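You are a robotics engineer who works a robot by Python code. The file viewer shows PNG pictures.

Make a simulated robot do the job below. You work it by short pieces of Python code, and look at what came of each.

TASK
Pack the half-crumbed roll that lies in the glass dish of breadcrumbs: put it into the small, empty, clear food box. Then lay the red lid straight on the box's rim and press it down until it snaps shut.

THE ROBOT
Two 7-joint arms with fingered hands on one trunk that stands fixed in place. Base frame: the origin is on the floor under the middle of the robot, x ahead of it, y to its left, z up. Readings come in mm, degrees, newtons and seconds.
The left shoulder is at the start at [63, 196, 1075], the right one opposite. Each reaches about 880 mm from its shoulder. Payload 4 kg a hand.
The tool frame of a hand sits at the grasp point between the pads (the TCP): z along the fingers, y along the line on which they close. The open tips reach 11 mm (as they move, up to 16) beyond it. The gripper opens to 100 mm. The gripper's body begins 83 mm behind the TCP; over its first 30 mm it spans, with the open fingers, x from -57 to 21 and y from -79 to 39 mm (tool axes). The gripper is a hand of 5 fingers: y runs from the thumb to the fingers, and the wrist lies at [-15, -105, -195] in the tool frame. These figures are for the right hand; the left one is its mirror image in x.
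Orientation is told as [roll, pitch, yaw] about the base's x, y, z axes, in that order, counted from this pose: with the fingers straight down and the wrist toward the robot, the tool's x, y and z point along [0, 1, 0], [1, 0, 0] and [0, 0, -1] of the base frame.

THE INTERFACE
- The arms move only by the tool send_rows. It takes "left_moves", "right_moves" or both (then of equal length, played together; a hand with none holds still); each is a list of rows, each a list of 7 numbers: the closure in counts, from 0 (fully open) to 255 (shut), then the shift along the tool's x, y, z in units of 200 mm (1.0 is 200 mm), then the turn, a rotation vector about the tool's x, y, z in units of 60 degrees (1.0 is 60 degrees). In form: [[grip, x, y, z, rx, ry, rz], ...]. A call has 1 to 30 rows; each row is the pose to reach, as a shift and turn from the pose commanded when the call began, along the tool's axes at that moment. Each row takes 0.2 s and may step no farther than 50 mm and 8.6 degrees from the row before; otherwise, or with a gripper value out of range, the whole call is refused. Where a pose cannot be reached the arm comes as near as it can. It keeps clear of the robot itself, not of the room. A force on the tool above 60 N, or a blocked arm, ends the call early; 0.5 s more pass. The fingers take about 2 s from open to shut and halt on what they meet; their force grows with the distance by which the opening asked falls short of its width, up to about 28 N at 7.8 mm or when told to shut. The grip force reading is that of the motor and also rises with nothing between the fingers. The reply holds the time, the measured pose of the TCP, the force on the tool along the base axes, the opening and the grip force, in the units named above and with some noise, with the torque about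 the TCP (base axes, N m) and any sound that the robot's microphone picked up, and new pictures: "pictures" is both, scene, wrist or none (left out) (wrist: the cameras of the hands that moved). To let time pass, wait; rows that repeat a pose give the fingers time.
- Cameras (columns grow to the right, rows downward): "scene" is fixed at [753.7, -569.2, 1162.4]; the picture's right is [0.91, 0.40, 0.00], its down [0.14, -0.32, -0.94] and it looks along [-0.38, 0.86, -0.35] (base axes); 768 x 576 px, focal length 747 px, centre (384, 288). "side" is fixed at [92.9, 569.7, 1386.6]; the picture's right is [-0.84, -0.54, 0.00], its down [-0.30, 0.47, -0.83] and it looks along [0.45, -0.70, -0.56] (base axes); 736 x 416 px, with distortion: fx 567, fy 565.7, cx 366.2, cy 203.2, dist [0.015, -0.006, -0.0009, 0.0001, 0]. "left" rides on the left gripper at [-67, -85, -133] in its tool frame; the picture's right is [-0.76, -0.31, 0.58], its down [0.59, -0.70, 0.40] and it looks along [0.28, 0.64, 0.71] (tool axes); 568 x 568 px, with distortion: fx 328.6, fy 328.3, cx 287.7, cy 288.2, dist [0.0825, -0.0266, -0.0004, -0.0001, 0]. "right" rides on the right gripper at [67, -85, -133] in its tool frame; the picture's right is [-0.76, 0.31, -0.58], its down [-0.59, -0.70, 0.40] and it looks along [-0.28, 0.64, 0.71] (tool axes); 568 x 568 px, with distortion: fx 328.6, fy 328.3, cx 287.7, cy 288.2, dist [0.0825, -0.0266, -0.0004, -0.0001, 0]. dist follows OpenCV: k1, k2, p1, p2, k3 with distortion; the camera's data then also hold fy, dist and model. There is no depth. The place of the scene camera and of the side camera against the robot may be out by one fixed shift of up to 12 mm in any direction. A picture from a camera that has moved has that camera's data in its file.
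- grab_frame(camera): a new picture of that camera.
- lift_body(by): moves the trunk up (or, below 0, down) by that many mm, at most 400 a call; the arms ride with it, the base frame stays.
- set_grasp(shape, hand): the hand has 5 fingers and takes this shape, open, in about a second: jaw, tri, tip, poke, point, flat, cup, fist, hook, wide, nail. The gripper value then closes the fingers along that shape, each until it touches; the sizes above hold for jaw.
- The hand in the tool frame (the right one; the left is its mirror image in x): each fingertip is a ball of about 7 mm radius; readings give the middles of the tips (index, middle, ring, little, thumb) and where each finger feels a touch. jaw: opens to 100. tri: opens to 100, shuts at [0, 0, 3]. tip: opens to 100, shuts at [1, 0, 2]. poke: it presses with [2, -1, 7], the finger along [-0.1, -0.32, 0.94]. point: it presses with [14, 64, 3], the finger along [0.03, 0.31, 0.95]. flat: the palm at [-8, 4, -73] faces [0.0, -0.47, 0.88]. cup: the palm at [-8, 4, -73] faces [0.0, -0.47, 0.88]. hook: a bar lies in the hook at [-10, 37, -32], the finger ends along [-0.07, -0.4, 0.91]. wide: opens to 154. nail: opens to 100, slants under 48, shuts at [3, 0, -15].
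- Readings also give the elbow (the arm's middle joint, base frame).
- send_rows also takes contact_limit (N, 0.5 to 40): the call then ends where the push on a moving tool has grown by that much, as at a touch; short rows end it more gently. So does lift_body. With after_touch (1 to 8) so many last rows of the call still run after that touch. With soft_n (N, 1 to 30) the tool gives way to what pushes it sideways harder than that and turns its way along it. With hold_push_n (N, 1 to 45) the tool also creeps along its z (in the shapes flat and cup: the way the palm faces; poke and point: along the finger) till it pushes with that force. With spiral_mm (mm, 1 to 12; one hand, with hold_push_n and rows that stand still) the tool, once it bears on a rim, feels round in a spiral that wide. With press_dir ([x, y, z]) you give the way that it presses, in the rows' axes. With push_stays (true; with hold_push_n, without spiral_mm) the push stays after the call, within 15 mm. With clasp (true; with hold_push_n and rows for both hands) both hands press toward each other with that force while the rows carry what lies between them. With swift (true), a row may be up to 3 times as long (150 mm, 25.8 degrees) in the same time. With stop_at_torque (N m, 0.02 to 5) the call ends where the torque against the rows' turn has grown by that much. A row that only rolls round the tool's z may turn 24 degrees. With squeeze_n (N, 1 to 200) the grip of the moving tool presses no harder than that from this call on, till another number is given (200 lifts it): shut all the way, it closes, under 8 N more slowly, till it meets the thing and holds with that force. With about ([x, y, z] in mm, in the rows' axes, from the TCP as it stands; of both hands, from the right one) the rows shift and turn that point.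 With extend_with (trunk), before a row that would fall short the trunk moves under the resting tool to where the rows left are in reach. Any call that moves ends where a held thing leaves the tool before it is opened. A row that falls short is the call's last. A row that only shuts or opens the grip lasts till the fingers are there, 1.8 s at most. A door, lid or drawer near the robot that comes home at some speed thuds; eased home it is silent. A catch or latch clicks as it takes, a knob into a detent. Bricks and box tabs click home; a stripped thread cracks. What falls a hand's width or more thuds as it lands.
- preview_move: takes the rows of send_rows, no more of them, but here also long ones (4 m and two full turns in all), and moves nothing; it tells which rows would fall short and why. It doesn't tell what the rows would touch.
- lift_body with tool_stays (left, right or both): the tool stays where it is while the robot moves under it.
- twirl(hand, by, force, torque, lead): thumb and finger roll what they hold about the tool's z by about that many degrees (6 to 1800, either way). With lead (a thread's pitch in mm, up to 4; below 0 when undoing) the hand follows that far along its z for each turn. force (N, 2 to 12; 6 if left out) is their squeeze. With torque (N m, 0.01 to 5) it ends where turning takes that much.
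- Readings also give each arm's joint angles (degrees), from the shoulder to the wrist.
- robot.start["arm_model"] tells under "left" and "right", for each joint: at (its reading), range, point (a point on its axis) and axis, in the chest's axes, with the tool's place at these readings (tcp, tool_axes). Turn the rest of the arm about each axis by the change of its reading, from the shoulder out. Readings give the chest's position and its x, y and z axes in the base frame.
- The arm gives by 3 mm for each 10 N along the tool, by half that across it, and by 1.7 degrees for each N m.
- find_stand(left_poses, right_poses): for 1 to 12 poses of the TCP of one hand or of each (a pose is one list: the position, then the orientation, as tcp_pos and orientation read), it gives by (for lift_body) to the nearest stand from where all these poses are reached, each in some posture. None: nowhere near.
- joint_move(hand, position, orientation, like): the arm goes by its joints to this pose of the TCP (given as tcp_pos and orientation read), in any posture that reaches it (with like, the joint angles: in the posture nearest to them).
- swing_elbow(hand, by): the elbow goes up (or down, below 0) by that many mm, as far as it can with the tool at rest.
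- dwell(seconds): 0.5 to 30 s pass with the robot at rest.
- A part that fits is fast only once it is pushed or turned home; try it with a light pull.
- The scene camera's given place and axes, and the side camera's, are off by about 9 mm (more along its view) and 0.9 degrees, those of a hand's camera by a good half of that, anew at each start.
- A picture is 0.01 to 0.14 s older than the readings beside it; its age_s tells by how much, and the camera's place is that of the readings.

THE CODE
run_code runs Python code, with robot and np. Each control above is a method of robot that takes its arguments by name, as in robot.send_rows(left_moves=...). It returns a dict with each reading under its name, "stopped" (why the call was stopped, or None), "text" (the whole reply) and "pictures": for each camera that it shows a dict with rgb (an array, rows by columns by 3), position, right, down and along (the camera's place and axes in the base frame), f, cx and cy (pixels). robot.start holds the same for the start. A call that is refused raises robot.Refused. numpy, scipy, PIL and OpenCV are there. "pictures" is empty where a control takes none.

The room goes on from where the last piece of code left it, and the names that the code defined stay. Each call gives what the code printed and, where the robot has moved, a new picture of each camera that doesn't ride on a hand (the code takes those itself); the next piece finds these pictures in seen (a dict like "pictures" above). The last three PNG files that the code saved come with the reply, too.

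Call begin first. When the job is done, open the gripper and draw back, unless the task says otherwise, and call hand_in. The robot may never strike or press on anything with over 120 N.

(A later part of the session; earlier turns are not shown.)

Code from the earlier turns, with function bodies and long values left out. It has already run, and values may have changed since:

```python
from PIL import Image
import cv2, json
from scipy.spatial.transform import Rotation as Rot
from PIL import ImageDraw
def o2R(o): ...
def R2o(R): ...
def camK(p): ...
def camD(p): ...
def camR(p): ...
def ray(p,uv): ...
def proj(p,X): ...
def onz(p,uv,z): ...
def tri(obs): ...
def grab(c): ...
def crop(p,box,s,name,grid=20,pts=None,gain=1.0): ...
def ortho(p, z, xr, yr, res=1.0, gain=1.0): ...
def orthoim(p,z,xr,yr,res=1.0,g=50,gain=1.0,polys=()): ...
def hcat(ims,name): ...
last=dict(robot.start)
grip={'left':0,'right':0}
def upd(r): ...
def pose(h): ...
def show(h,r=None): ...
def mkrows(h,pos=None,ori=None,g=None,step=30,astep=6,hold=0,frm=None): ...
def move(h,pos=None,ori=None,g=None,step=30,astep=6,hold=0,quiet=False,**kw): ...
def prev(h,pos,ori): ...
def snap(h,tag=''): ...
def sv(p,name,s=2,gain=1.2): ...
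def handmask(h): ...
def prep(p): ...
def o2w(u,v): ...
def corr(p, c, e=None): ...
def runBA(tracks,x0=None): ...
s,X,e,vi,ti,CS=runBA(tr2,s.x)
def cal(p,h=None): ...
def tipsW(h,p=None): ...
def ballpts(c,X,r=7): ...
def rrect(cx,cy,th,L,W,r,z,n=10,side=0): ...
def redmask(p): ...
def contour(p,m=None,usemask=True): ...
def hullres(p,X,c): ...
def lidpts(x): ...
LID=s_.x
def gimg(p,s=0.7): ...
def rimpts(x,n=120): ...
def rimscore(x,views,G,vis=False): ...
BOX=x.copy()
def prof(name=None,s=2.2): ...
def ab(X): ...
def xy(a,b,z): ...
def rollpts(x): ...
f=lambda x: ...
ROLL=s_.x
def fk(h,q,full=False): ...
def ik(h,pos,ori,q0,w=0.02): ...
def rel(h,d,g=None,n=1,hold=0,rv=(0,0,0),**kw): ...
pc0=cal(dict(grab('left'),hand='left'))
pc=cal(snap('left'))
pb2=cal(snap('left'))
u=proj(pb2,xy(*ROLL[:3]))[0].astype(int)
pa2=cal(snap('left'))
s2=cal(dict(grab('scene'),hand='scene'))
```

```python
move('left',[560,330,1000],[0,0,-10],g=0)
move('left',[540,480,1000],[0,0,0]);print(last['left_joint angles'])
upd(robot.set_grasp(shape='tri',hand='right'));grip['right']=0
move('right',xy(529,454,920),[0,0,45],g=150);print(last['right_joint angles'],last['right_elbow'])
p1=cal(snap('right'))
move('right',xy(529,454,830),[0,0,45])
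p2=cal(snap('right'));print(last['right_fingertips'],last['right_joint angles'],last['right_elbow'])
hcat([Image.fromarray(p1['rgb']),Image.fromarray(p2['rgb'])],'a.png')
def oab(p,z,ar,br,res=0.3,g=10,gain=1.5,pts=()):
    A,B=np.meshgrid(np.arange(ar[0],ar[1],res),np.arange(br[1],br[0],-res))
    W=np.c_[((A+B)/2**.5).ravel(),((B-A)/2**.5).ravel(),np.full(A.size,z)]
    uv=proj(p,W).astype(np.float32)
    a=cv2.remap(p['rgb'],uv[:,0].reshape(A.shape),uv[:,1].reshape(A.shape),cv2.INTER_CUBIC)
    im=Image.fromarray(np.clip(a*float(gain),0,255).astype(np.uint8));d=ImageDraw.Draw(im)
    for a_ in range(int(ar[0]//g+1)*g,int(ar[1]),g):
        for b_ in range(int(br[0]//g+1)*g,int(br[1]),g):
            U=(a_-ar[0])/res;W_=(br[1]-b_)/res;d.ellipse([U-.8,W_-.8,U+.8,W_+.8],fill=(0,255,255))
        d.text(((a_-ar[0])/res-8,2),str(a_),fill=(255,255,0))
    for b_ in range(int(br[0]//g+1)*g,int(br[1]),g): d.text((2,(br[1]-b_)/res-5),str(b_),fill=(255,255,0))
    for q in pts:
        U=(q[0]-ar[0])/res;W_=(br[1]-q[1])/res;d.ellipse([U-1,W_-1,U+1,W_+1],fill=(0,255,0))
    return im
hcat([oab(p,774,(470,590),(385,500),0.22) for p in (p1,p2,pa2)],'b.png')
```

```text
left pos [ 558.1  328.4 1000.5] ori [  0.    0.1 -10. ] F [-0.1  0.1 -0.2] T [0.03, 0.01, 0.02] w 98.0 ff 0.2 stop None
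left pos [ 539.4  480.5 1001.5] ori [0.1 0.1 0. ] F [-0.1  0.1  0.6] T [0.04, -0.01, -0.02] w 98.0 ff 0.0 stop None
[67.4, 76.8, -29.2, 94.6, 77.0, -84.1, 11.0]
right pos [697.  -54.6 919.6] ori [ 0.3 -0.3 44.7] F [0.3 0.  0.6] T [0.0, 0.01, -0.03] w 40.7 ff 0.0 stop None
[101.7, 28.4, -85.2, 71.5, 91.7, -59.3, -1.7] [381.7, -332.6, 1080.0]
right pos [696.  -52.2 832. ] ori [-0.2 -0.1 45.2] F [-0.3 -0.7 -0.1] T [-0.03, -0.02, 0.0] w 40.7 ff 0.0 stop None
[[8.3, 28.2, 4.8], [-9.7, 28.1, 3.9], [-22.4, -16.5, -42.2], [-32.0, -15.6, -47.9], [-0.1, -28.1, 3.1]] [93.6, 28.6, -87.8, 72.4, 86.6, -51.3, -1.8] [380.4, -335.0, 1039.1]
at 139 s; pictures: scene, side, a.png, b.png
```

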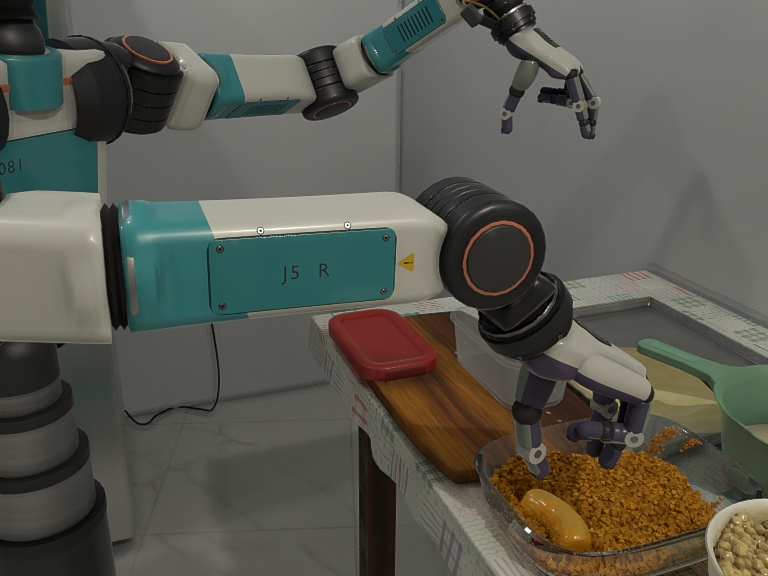

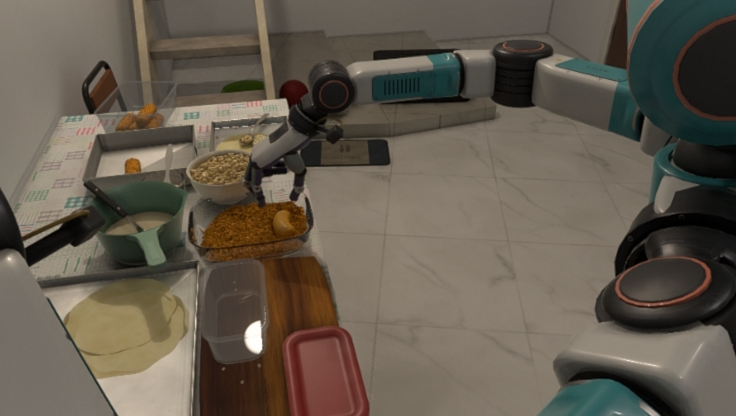

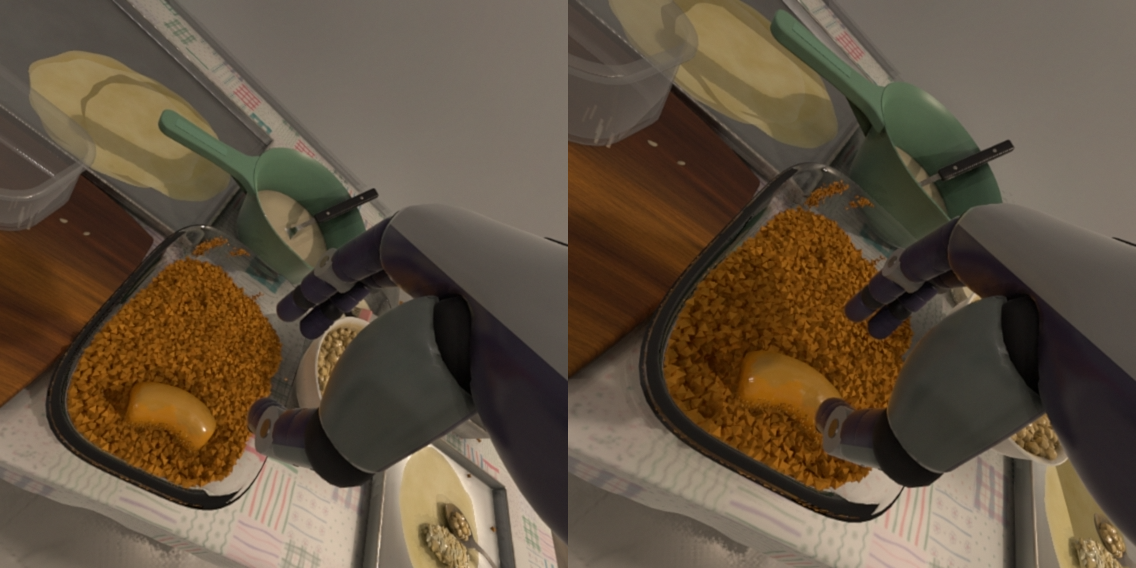

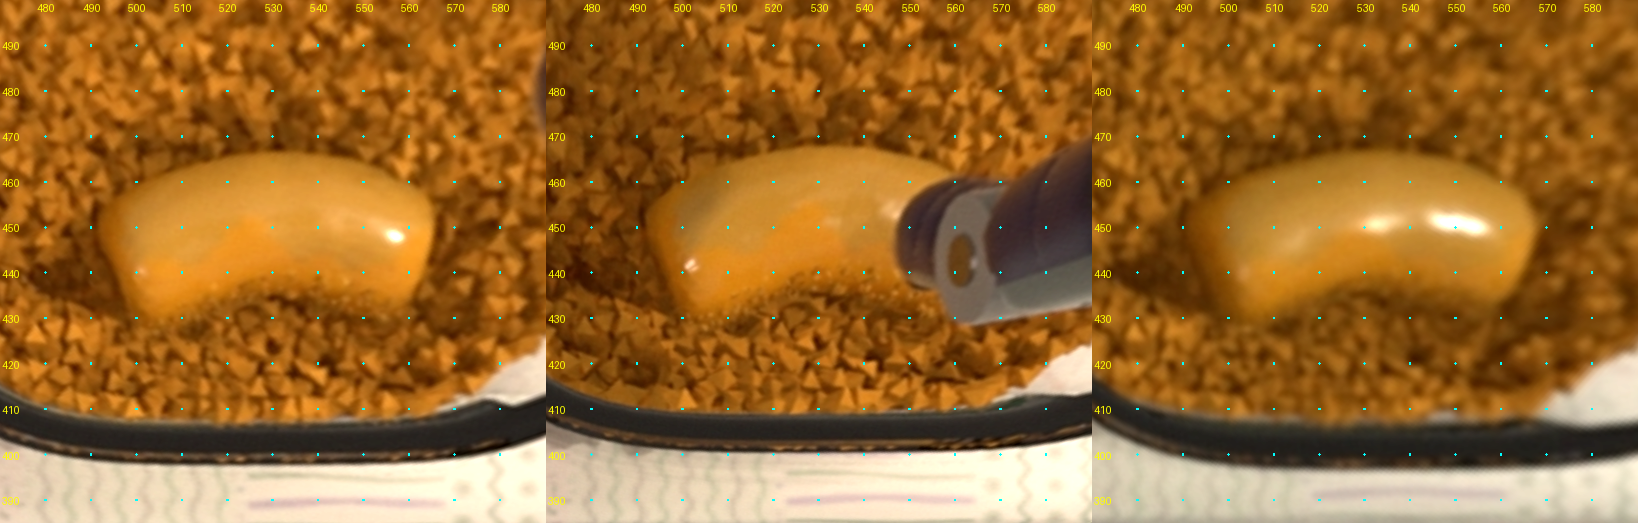

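```python
def goto(h,pos,ori,it=2,tol=0.7,**kw):
    move(h,pos,ori,quiet=True,hold=1,**kw)
    for i in range(it):
        P=[];O=[]
        for k in range(2):
            upd(robot.dwell(seconds=0.5));P.append(last[h+'_tcp_pos']);O.append(last[h+'_orientation'])
        P=np.mean(P,0);O=np.mean(O,0);last[h+'_tcp_pos']=P;last[h+'_orientation']=O
        if np.linalg.norm(P-pos)<tol and np.abs(O-ori).max()<0.25: break
        move(h,pos,ori,quiet=True,hold=1)
    show(h);print('  ab',ab(last[h+'_tcp_pos']))
goto('right',xy(529.5,453,800),[0,0,45])
r=rel('right',[0,0,-30],n=15,contact_limit=3)
print(ab(tipsW('right')))
pc=cal(snap('right'));show('right')
crop(pc,(100,220,400,540),3,'a.png',gain=1.8)
crop(grab('scene'),(460,400,660,576),5,'b.png',gain=1.5)
```

```text
right pos [694.3 -55.  800.1] ori [-0.3 -0.1 44.7] F [ 0.1  0.3 -1.1] T [0.03, 0.01, 0.0] w 40.7 ff 0.0 stop None
  ab [529.84 452.05 800.1 ]
right pos [694.3 -55.3 771.5] ori [-0.2  0.  44.7] F [ 0.1 -0.2  0.2] T [-0.01, 0.0, -0.03] w 40.7 ff 0.1 stop None
    right joints allow a turn about the tool's z of: [130.0, -50.0]
[[521.91 480.08 766.67]
 [539.91 479.89 767.63]
 [552.21 435.22 813.78]
 [561.8  436.07 819.51]
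 [530.01 423.74 768.4 ]]
right pos [694.2 -55.2 771.6] ori [-0.2 -0.1 44.7] F [-0.1  0.4  1.1] T [0.0, 0.03, 0.0] w 40.7 ff 0.0 stop None
at 148 s; pictures: scene, side, a.png, b.png
```

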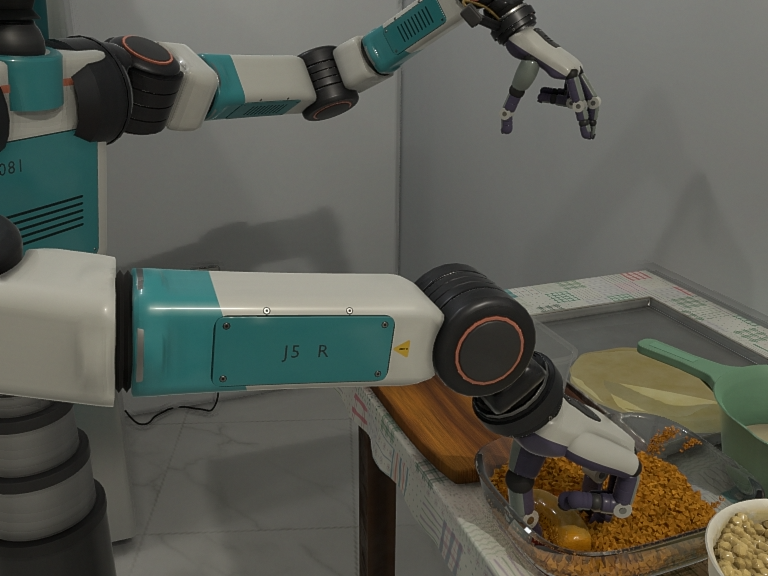

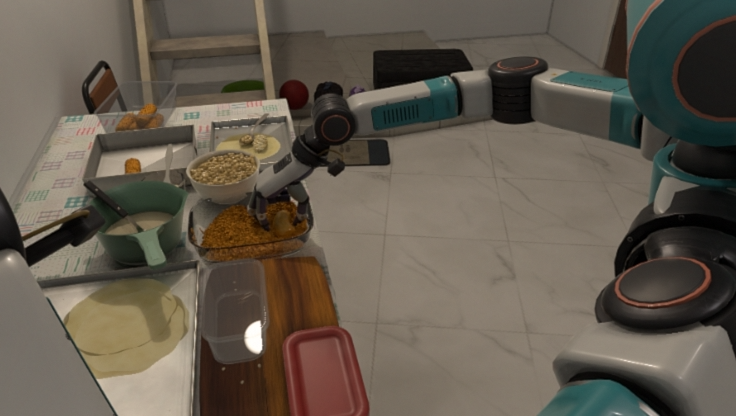

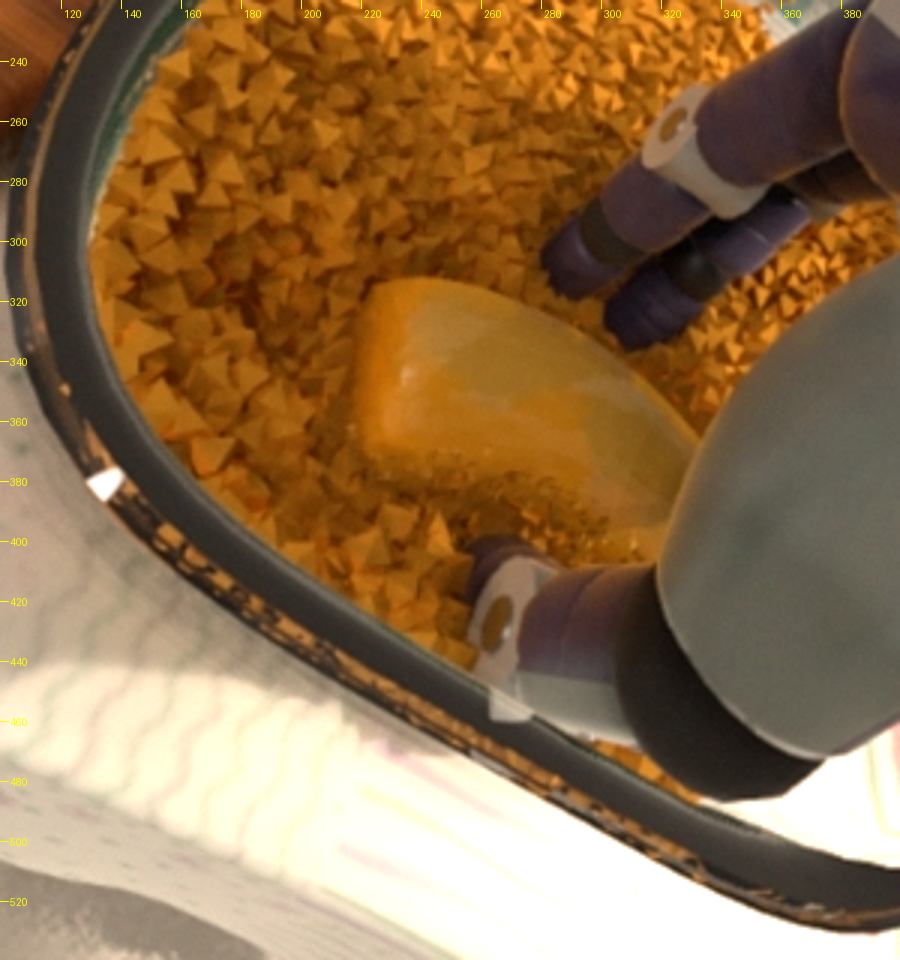

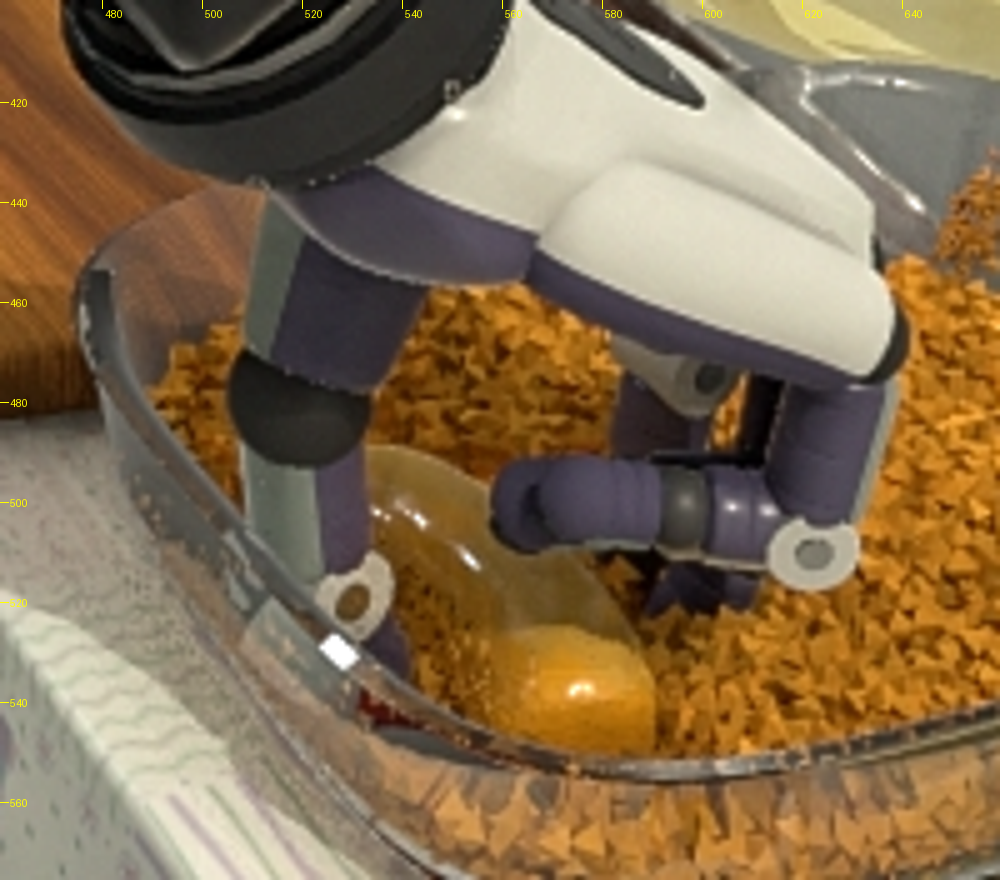

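```python
rel('right',xy(0,-0.5,-2),n=2,contact_limit=3)
rel('right',[0,0,0],g=182,hold=1,squeeze_n=4);print(last['right_fingertips'])
i1=crop(grab('right'),(170,260,400,500),3.5,'a.png',gain=1.8)
rel('right',[0,0,0],g=198,hold=2);print(last['right_fingertips'])
pc=cal(snap('right'));show('right')
i2=crop(pc,(170,260,400,500),3.5,'a.png',gain=1.8)
hcat([i1,i2],'a.png')
crop(grab('scene'),(460,400,660,576),5,'b.png',gain=1.5)
```

```text
right pos [693.7 -54.4 768.7] ori [-0.2  0.  44.7] F [0.7 0.3 1.8] T [-0.03, -0.01, 0.0] w 39.9 ff 0.1 stop None
    right_touch: [-, -, -, -, [-1.0, -46.9, -14.2]]
    right joints allow a turn about the tool's z of: [130.0, -50.0]
right pos [693.9 -54.9 768.5] ori [-0.2 -0.1 44.7] F [-0.5 -0.1  0.8] T [0.04, -0.01, 0.01] w 27.3 ff 0.0 stop None
    right joints allow a turn about the tool's z of: [130.0, -50.0]
[[8.6, 20.6, 3.9], [-8.8, 21.8, 3.1], [-22.8, -16.8, -41.0], [-34.4, -16.1, -49.3], [-0.2, -23.0, 2.6]]
right pos [694.  -54.6 768.5] ori [-0.2 -0.1 44.7] F [0.6 1.9 0.5] T [0.0, -0.01, -0.03] w 23.6 ff 3.5 stop None
    right joints allow a turn about the tool's z of: [130.0, -50.0]
[[9.4, 18.3, 4.6], [-8.4, 19.8, 3.3], [-23.2, -18.4, -49.7], [-31.6, -16.4, -57.5], [-0.8, -16.6, 2.2]]
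right pos [694.  -54.7 768.5] ori [-0.2 -0.1 44.7] F [0.9 0.3 0.6] T [0.01, 0.0, -0.03] w 23.6 ff 4.2 stop None
at 157 s; pictures: scene, side, a.png, b.png
```

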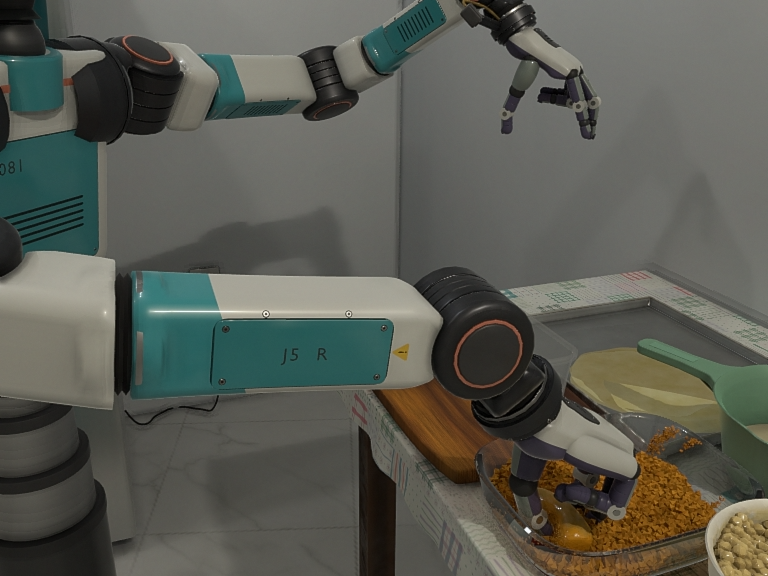

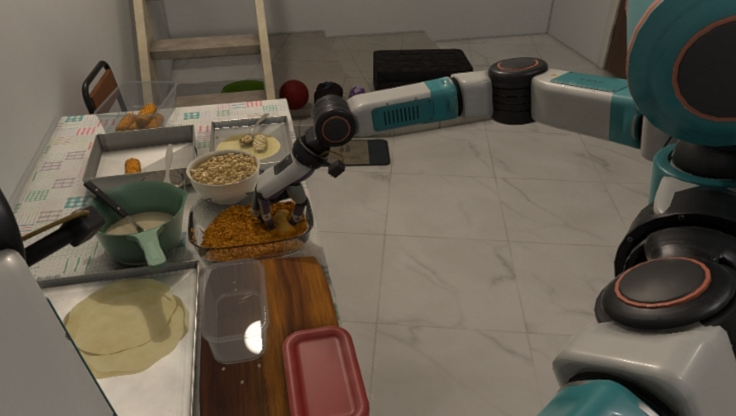

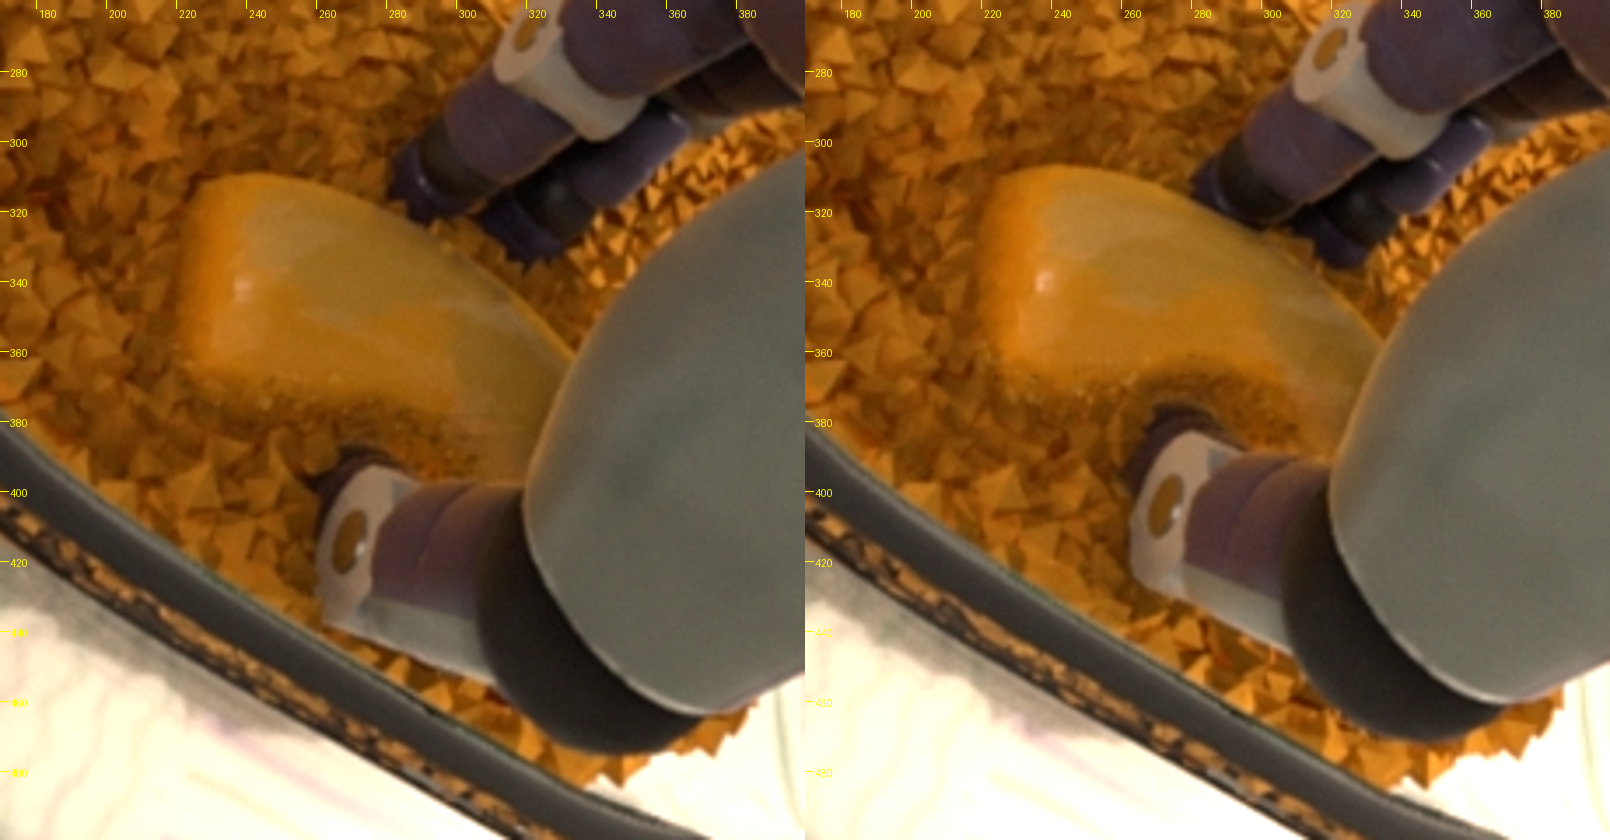

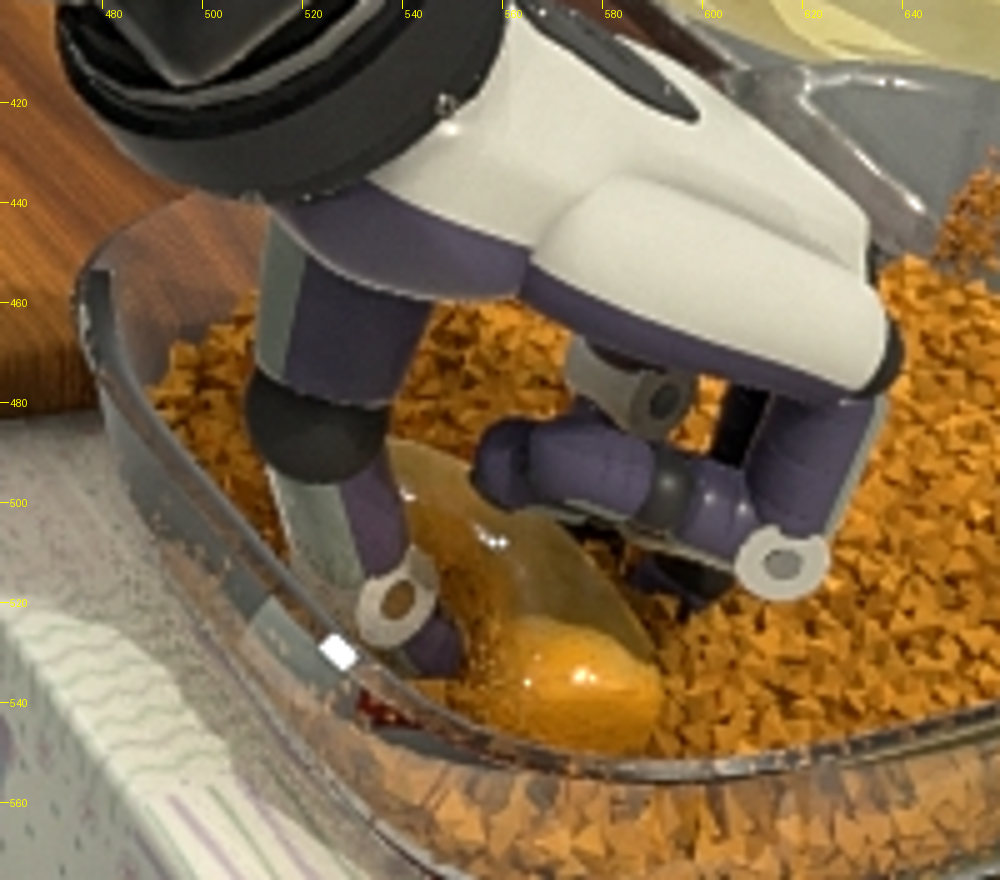

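```python
rel('right',[0,0,36],n=12,hold=2);print(last['right_fingertips'])
i1=crop(grab('right'),(170,260,400,500),3.5,'a.png',gain=1.8)
upd(robot.dwell(seconds=2))
pc=cal(snap('right'));show('right')
i2=crop(pc,(170,260,400,500),3.5,'a.png',gain=1.8)
hcat([i1,i2],'a.png')
crop(grab('scene'),(460,400,660,576),5,'b.png',gain=1.5)
```

```text
right pos [694.9 -54.7 804. ] ori [-0.2  0.  44.7] F [ 2.   0.4 -1.3] T [0.03, -0.02, -0.02] w 23.5 ff 3.8 stop None
    right joints allow a turn about the tool's z of: [130.0, -50.0]
[[7.4, 17.3, 4.1], [-7.9, 19.0, 3.3], [-23.2, -18.8, -50.8], [-31.9, -16.6, -57.9], [1.1, -16.3, 2.3]]
right pos [694.1 -55.  805.2] ori [-0.2  0.  44.7] F [ 0.   0.8 -0.3] T [0.03, 0.01, 0.01] w 23.5 ff 4.3 stop None
at 167 s; pictures: scene, side, a.png, b.png
```

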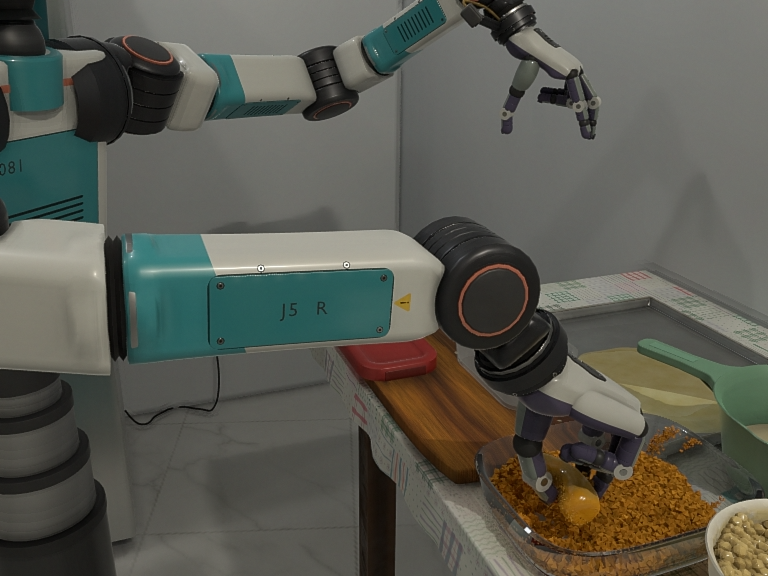

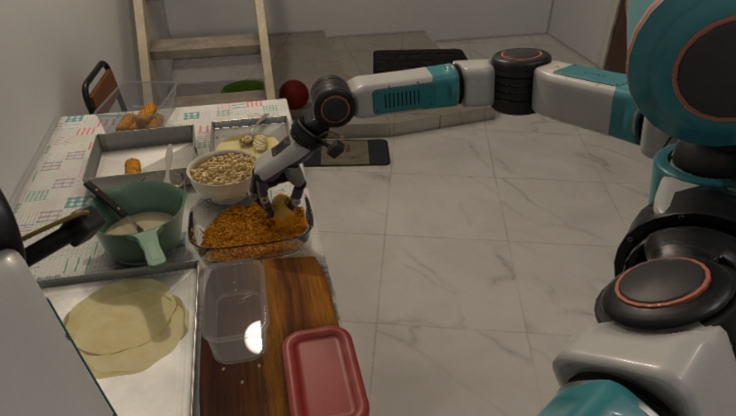

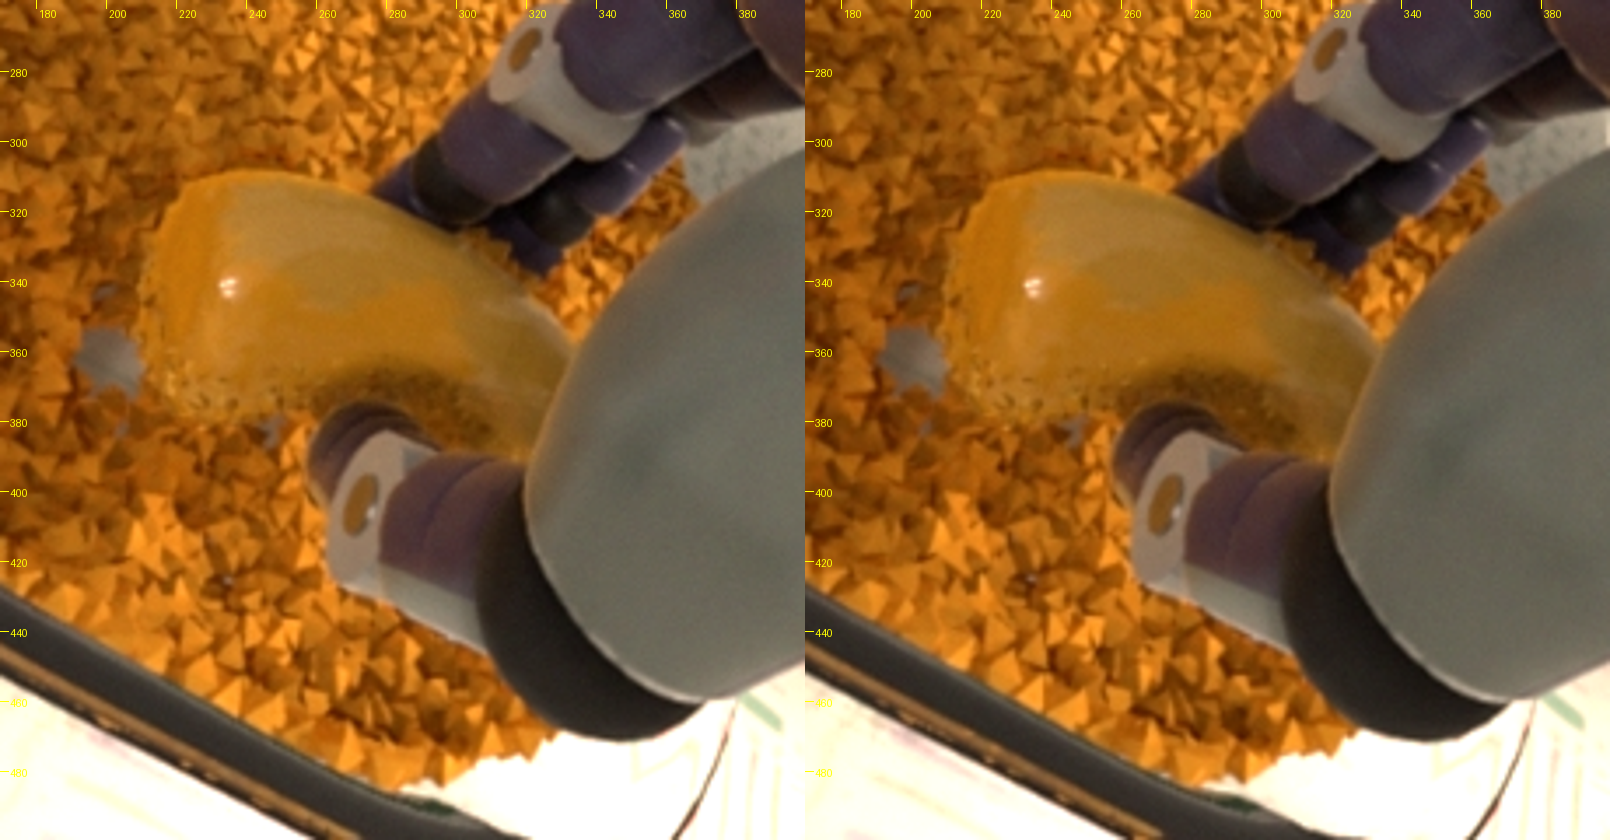

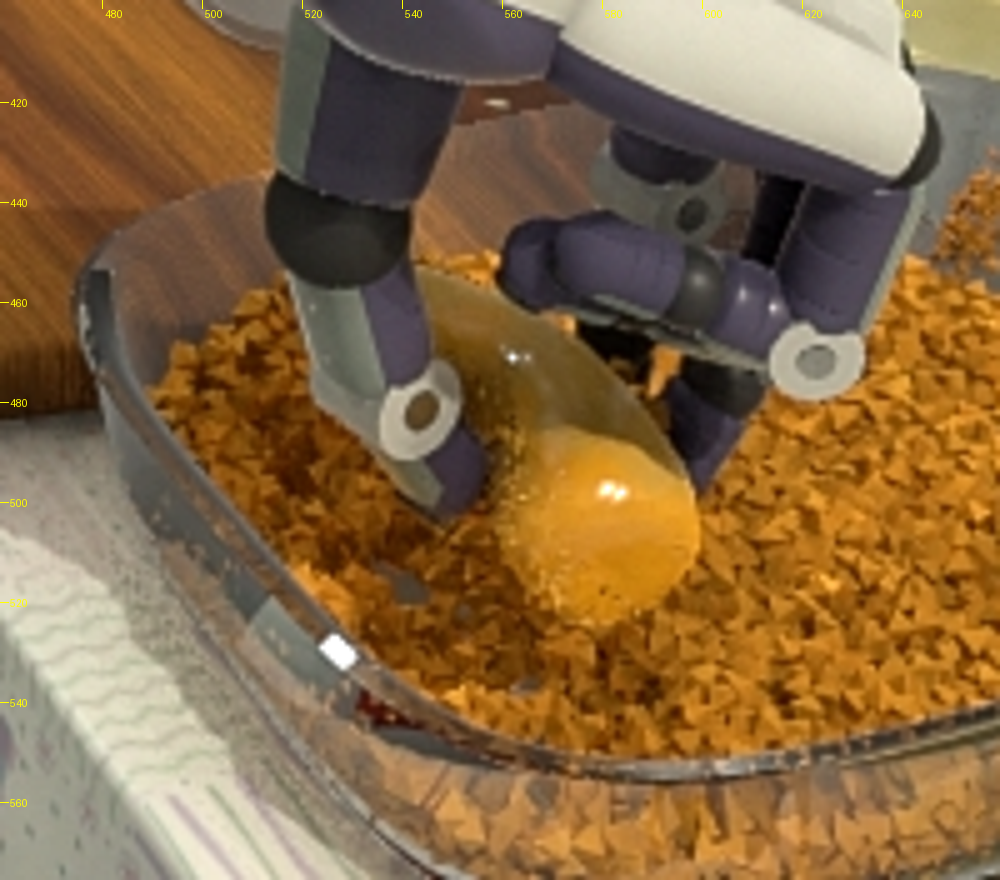

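```python
move('right',xy(520,470,880),[0,0,45],step=8)
move('right',xy(500,490,885),[0,0,6],step=10,astep=3)
im=prof(s=3.5); im.save('a.png')
bc=ab([BOX[0],BOX[1],0]);print('box ab',bc,'lid ab',ab([LID[0],LID[1],0]))
hcat([oab(CS[j],770,(195,390),(470,600),0.3,gain=1.8) for j in (12,11)],'b.png')
hcat([oab(CS[j],827,(195,390),(470,600),0.3,gain=1.8) for j in (12,4)],'c.png')
```

```text
right pos [699.9 -36.  880.6] ori [ 0.2  0.2 45.1] F [ 0.3  0.  -0.8] T [0.0, -0.04, -0.01] w 23.5 ff 3.8 stop None
right pos [699.7  -6.5 883.6] ori [ 0.2 -0.2  6.1] F [ 0.2  1.  -0.3] T [0.0, -0.05, -0.04] w 23.5 ff 4.5 stop None
tri 23.5 [[7.4, 17.3, 4.1], [-7.9, 19.0, 3.3], [-23.2, -18.8, -50.8], [-31.9, -16.6, -57.9], [1.1, -16.3, 2.3]]
box ab [291.57 534.72   0.  ] lid ab [163.78 428.31   0.  ]
at 177 s; pictures: scene, side, a.png, b.png, c.png
```

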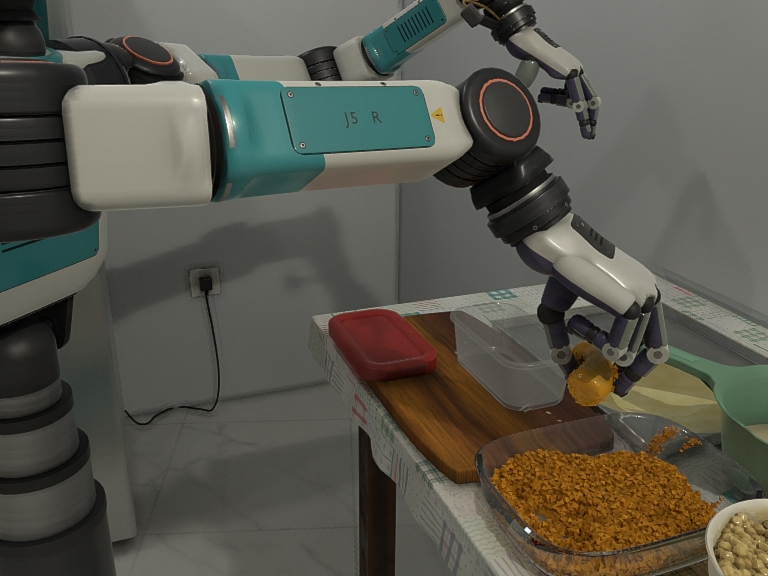

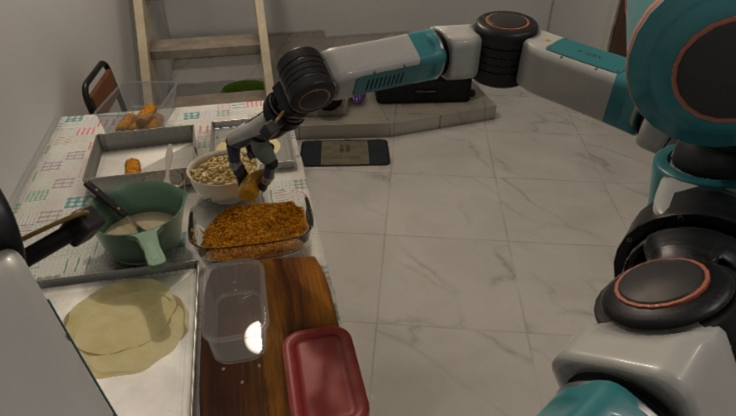

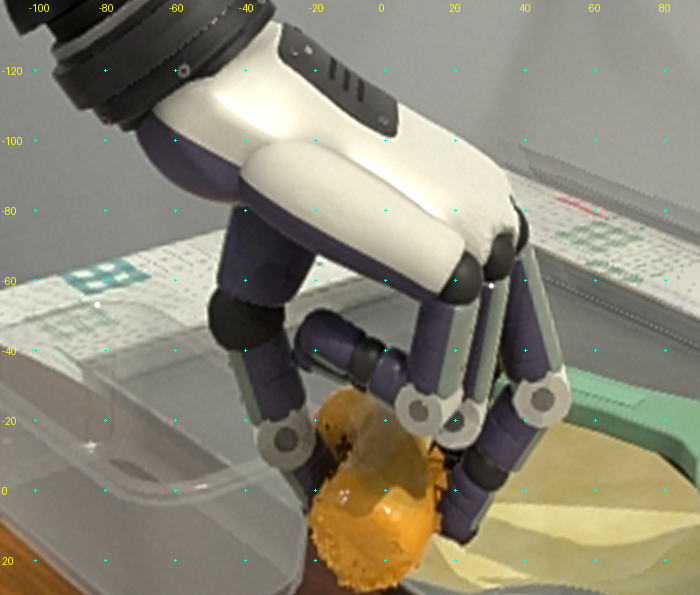

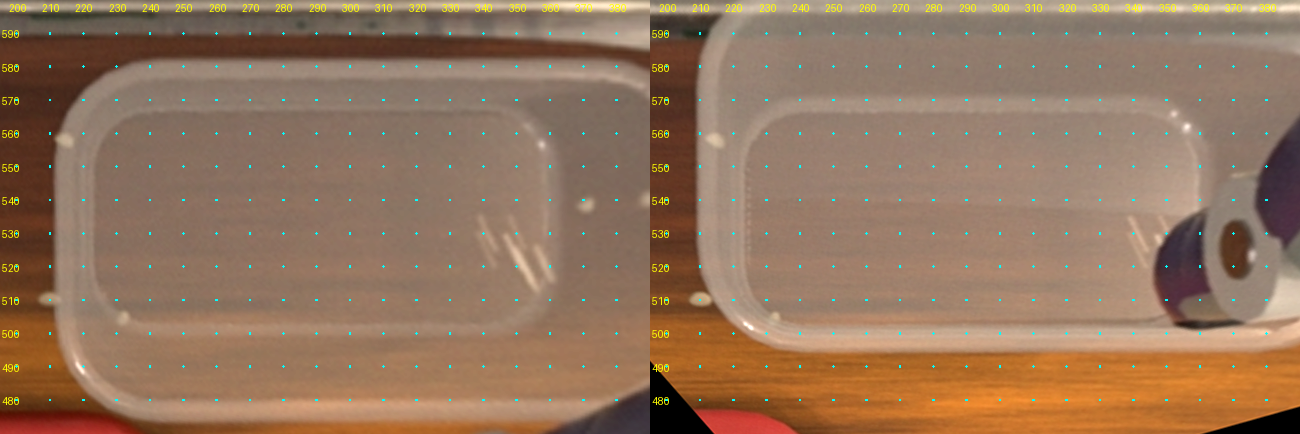

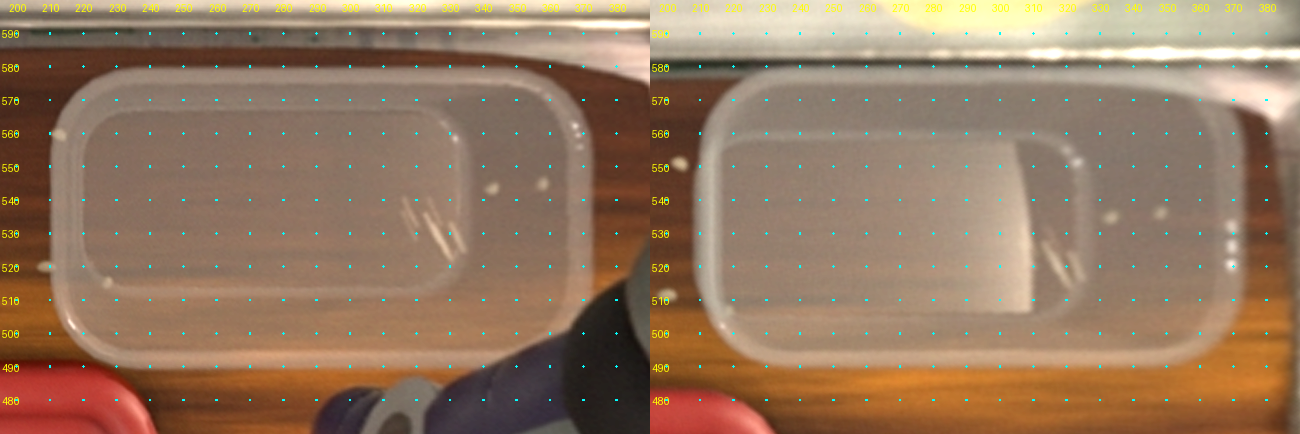

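```python
Rp=o2R([0,0,4])@Rot.from_euler('x',-5,degrees=True).as_matrix()
# check tilt sense: knuckle point should move toward the thumb side
print(R2o(Rp), ab(Rp@[0,0,-30]))
op=R2o(Rp)
move('right',xy(292,533,872),op,step=10,astep=3)
goto('right',xy(292,533,826),op,step=6)
pc=cal(snap('right'))
rim=rrect(BOX[0],BOX[1],-45,154.5,80,22,827,side=80)
crop(pc,(60,160,460,568),2.5,'a.png',gain=1.8,pts=proj(pc,rim))
crop(grab('scene'),(420,220,640,430),4.5,'b.png',gain=1.5)
crop(grab('side'),(150,180,340,380),4.5,'c.png',gain=1.5)
```

```text
[ 0. -5.  4.] [-1.72 -1.97 29.89]
right pos [584.7 172.1 872.7] ori [ 0.  -4.8  3.8] F [ 1.2  1.  -0.3] T [-0.03, 0.0, -0.01] w 23.5 ff 4.1 stop None
right pos [582.5 171.3 825.4] ori [ 0.2 -5.2  3.8] F [1.5 0.4 0.3] T [-0.02, -0.01, -0.03] w 23.5 ff 4.2 stop None
  ab [290.76 533.02 825.4 ]
at 193 s; pictures: scene, side, a.png, b.png, c.png
```

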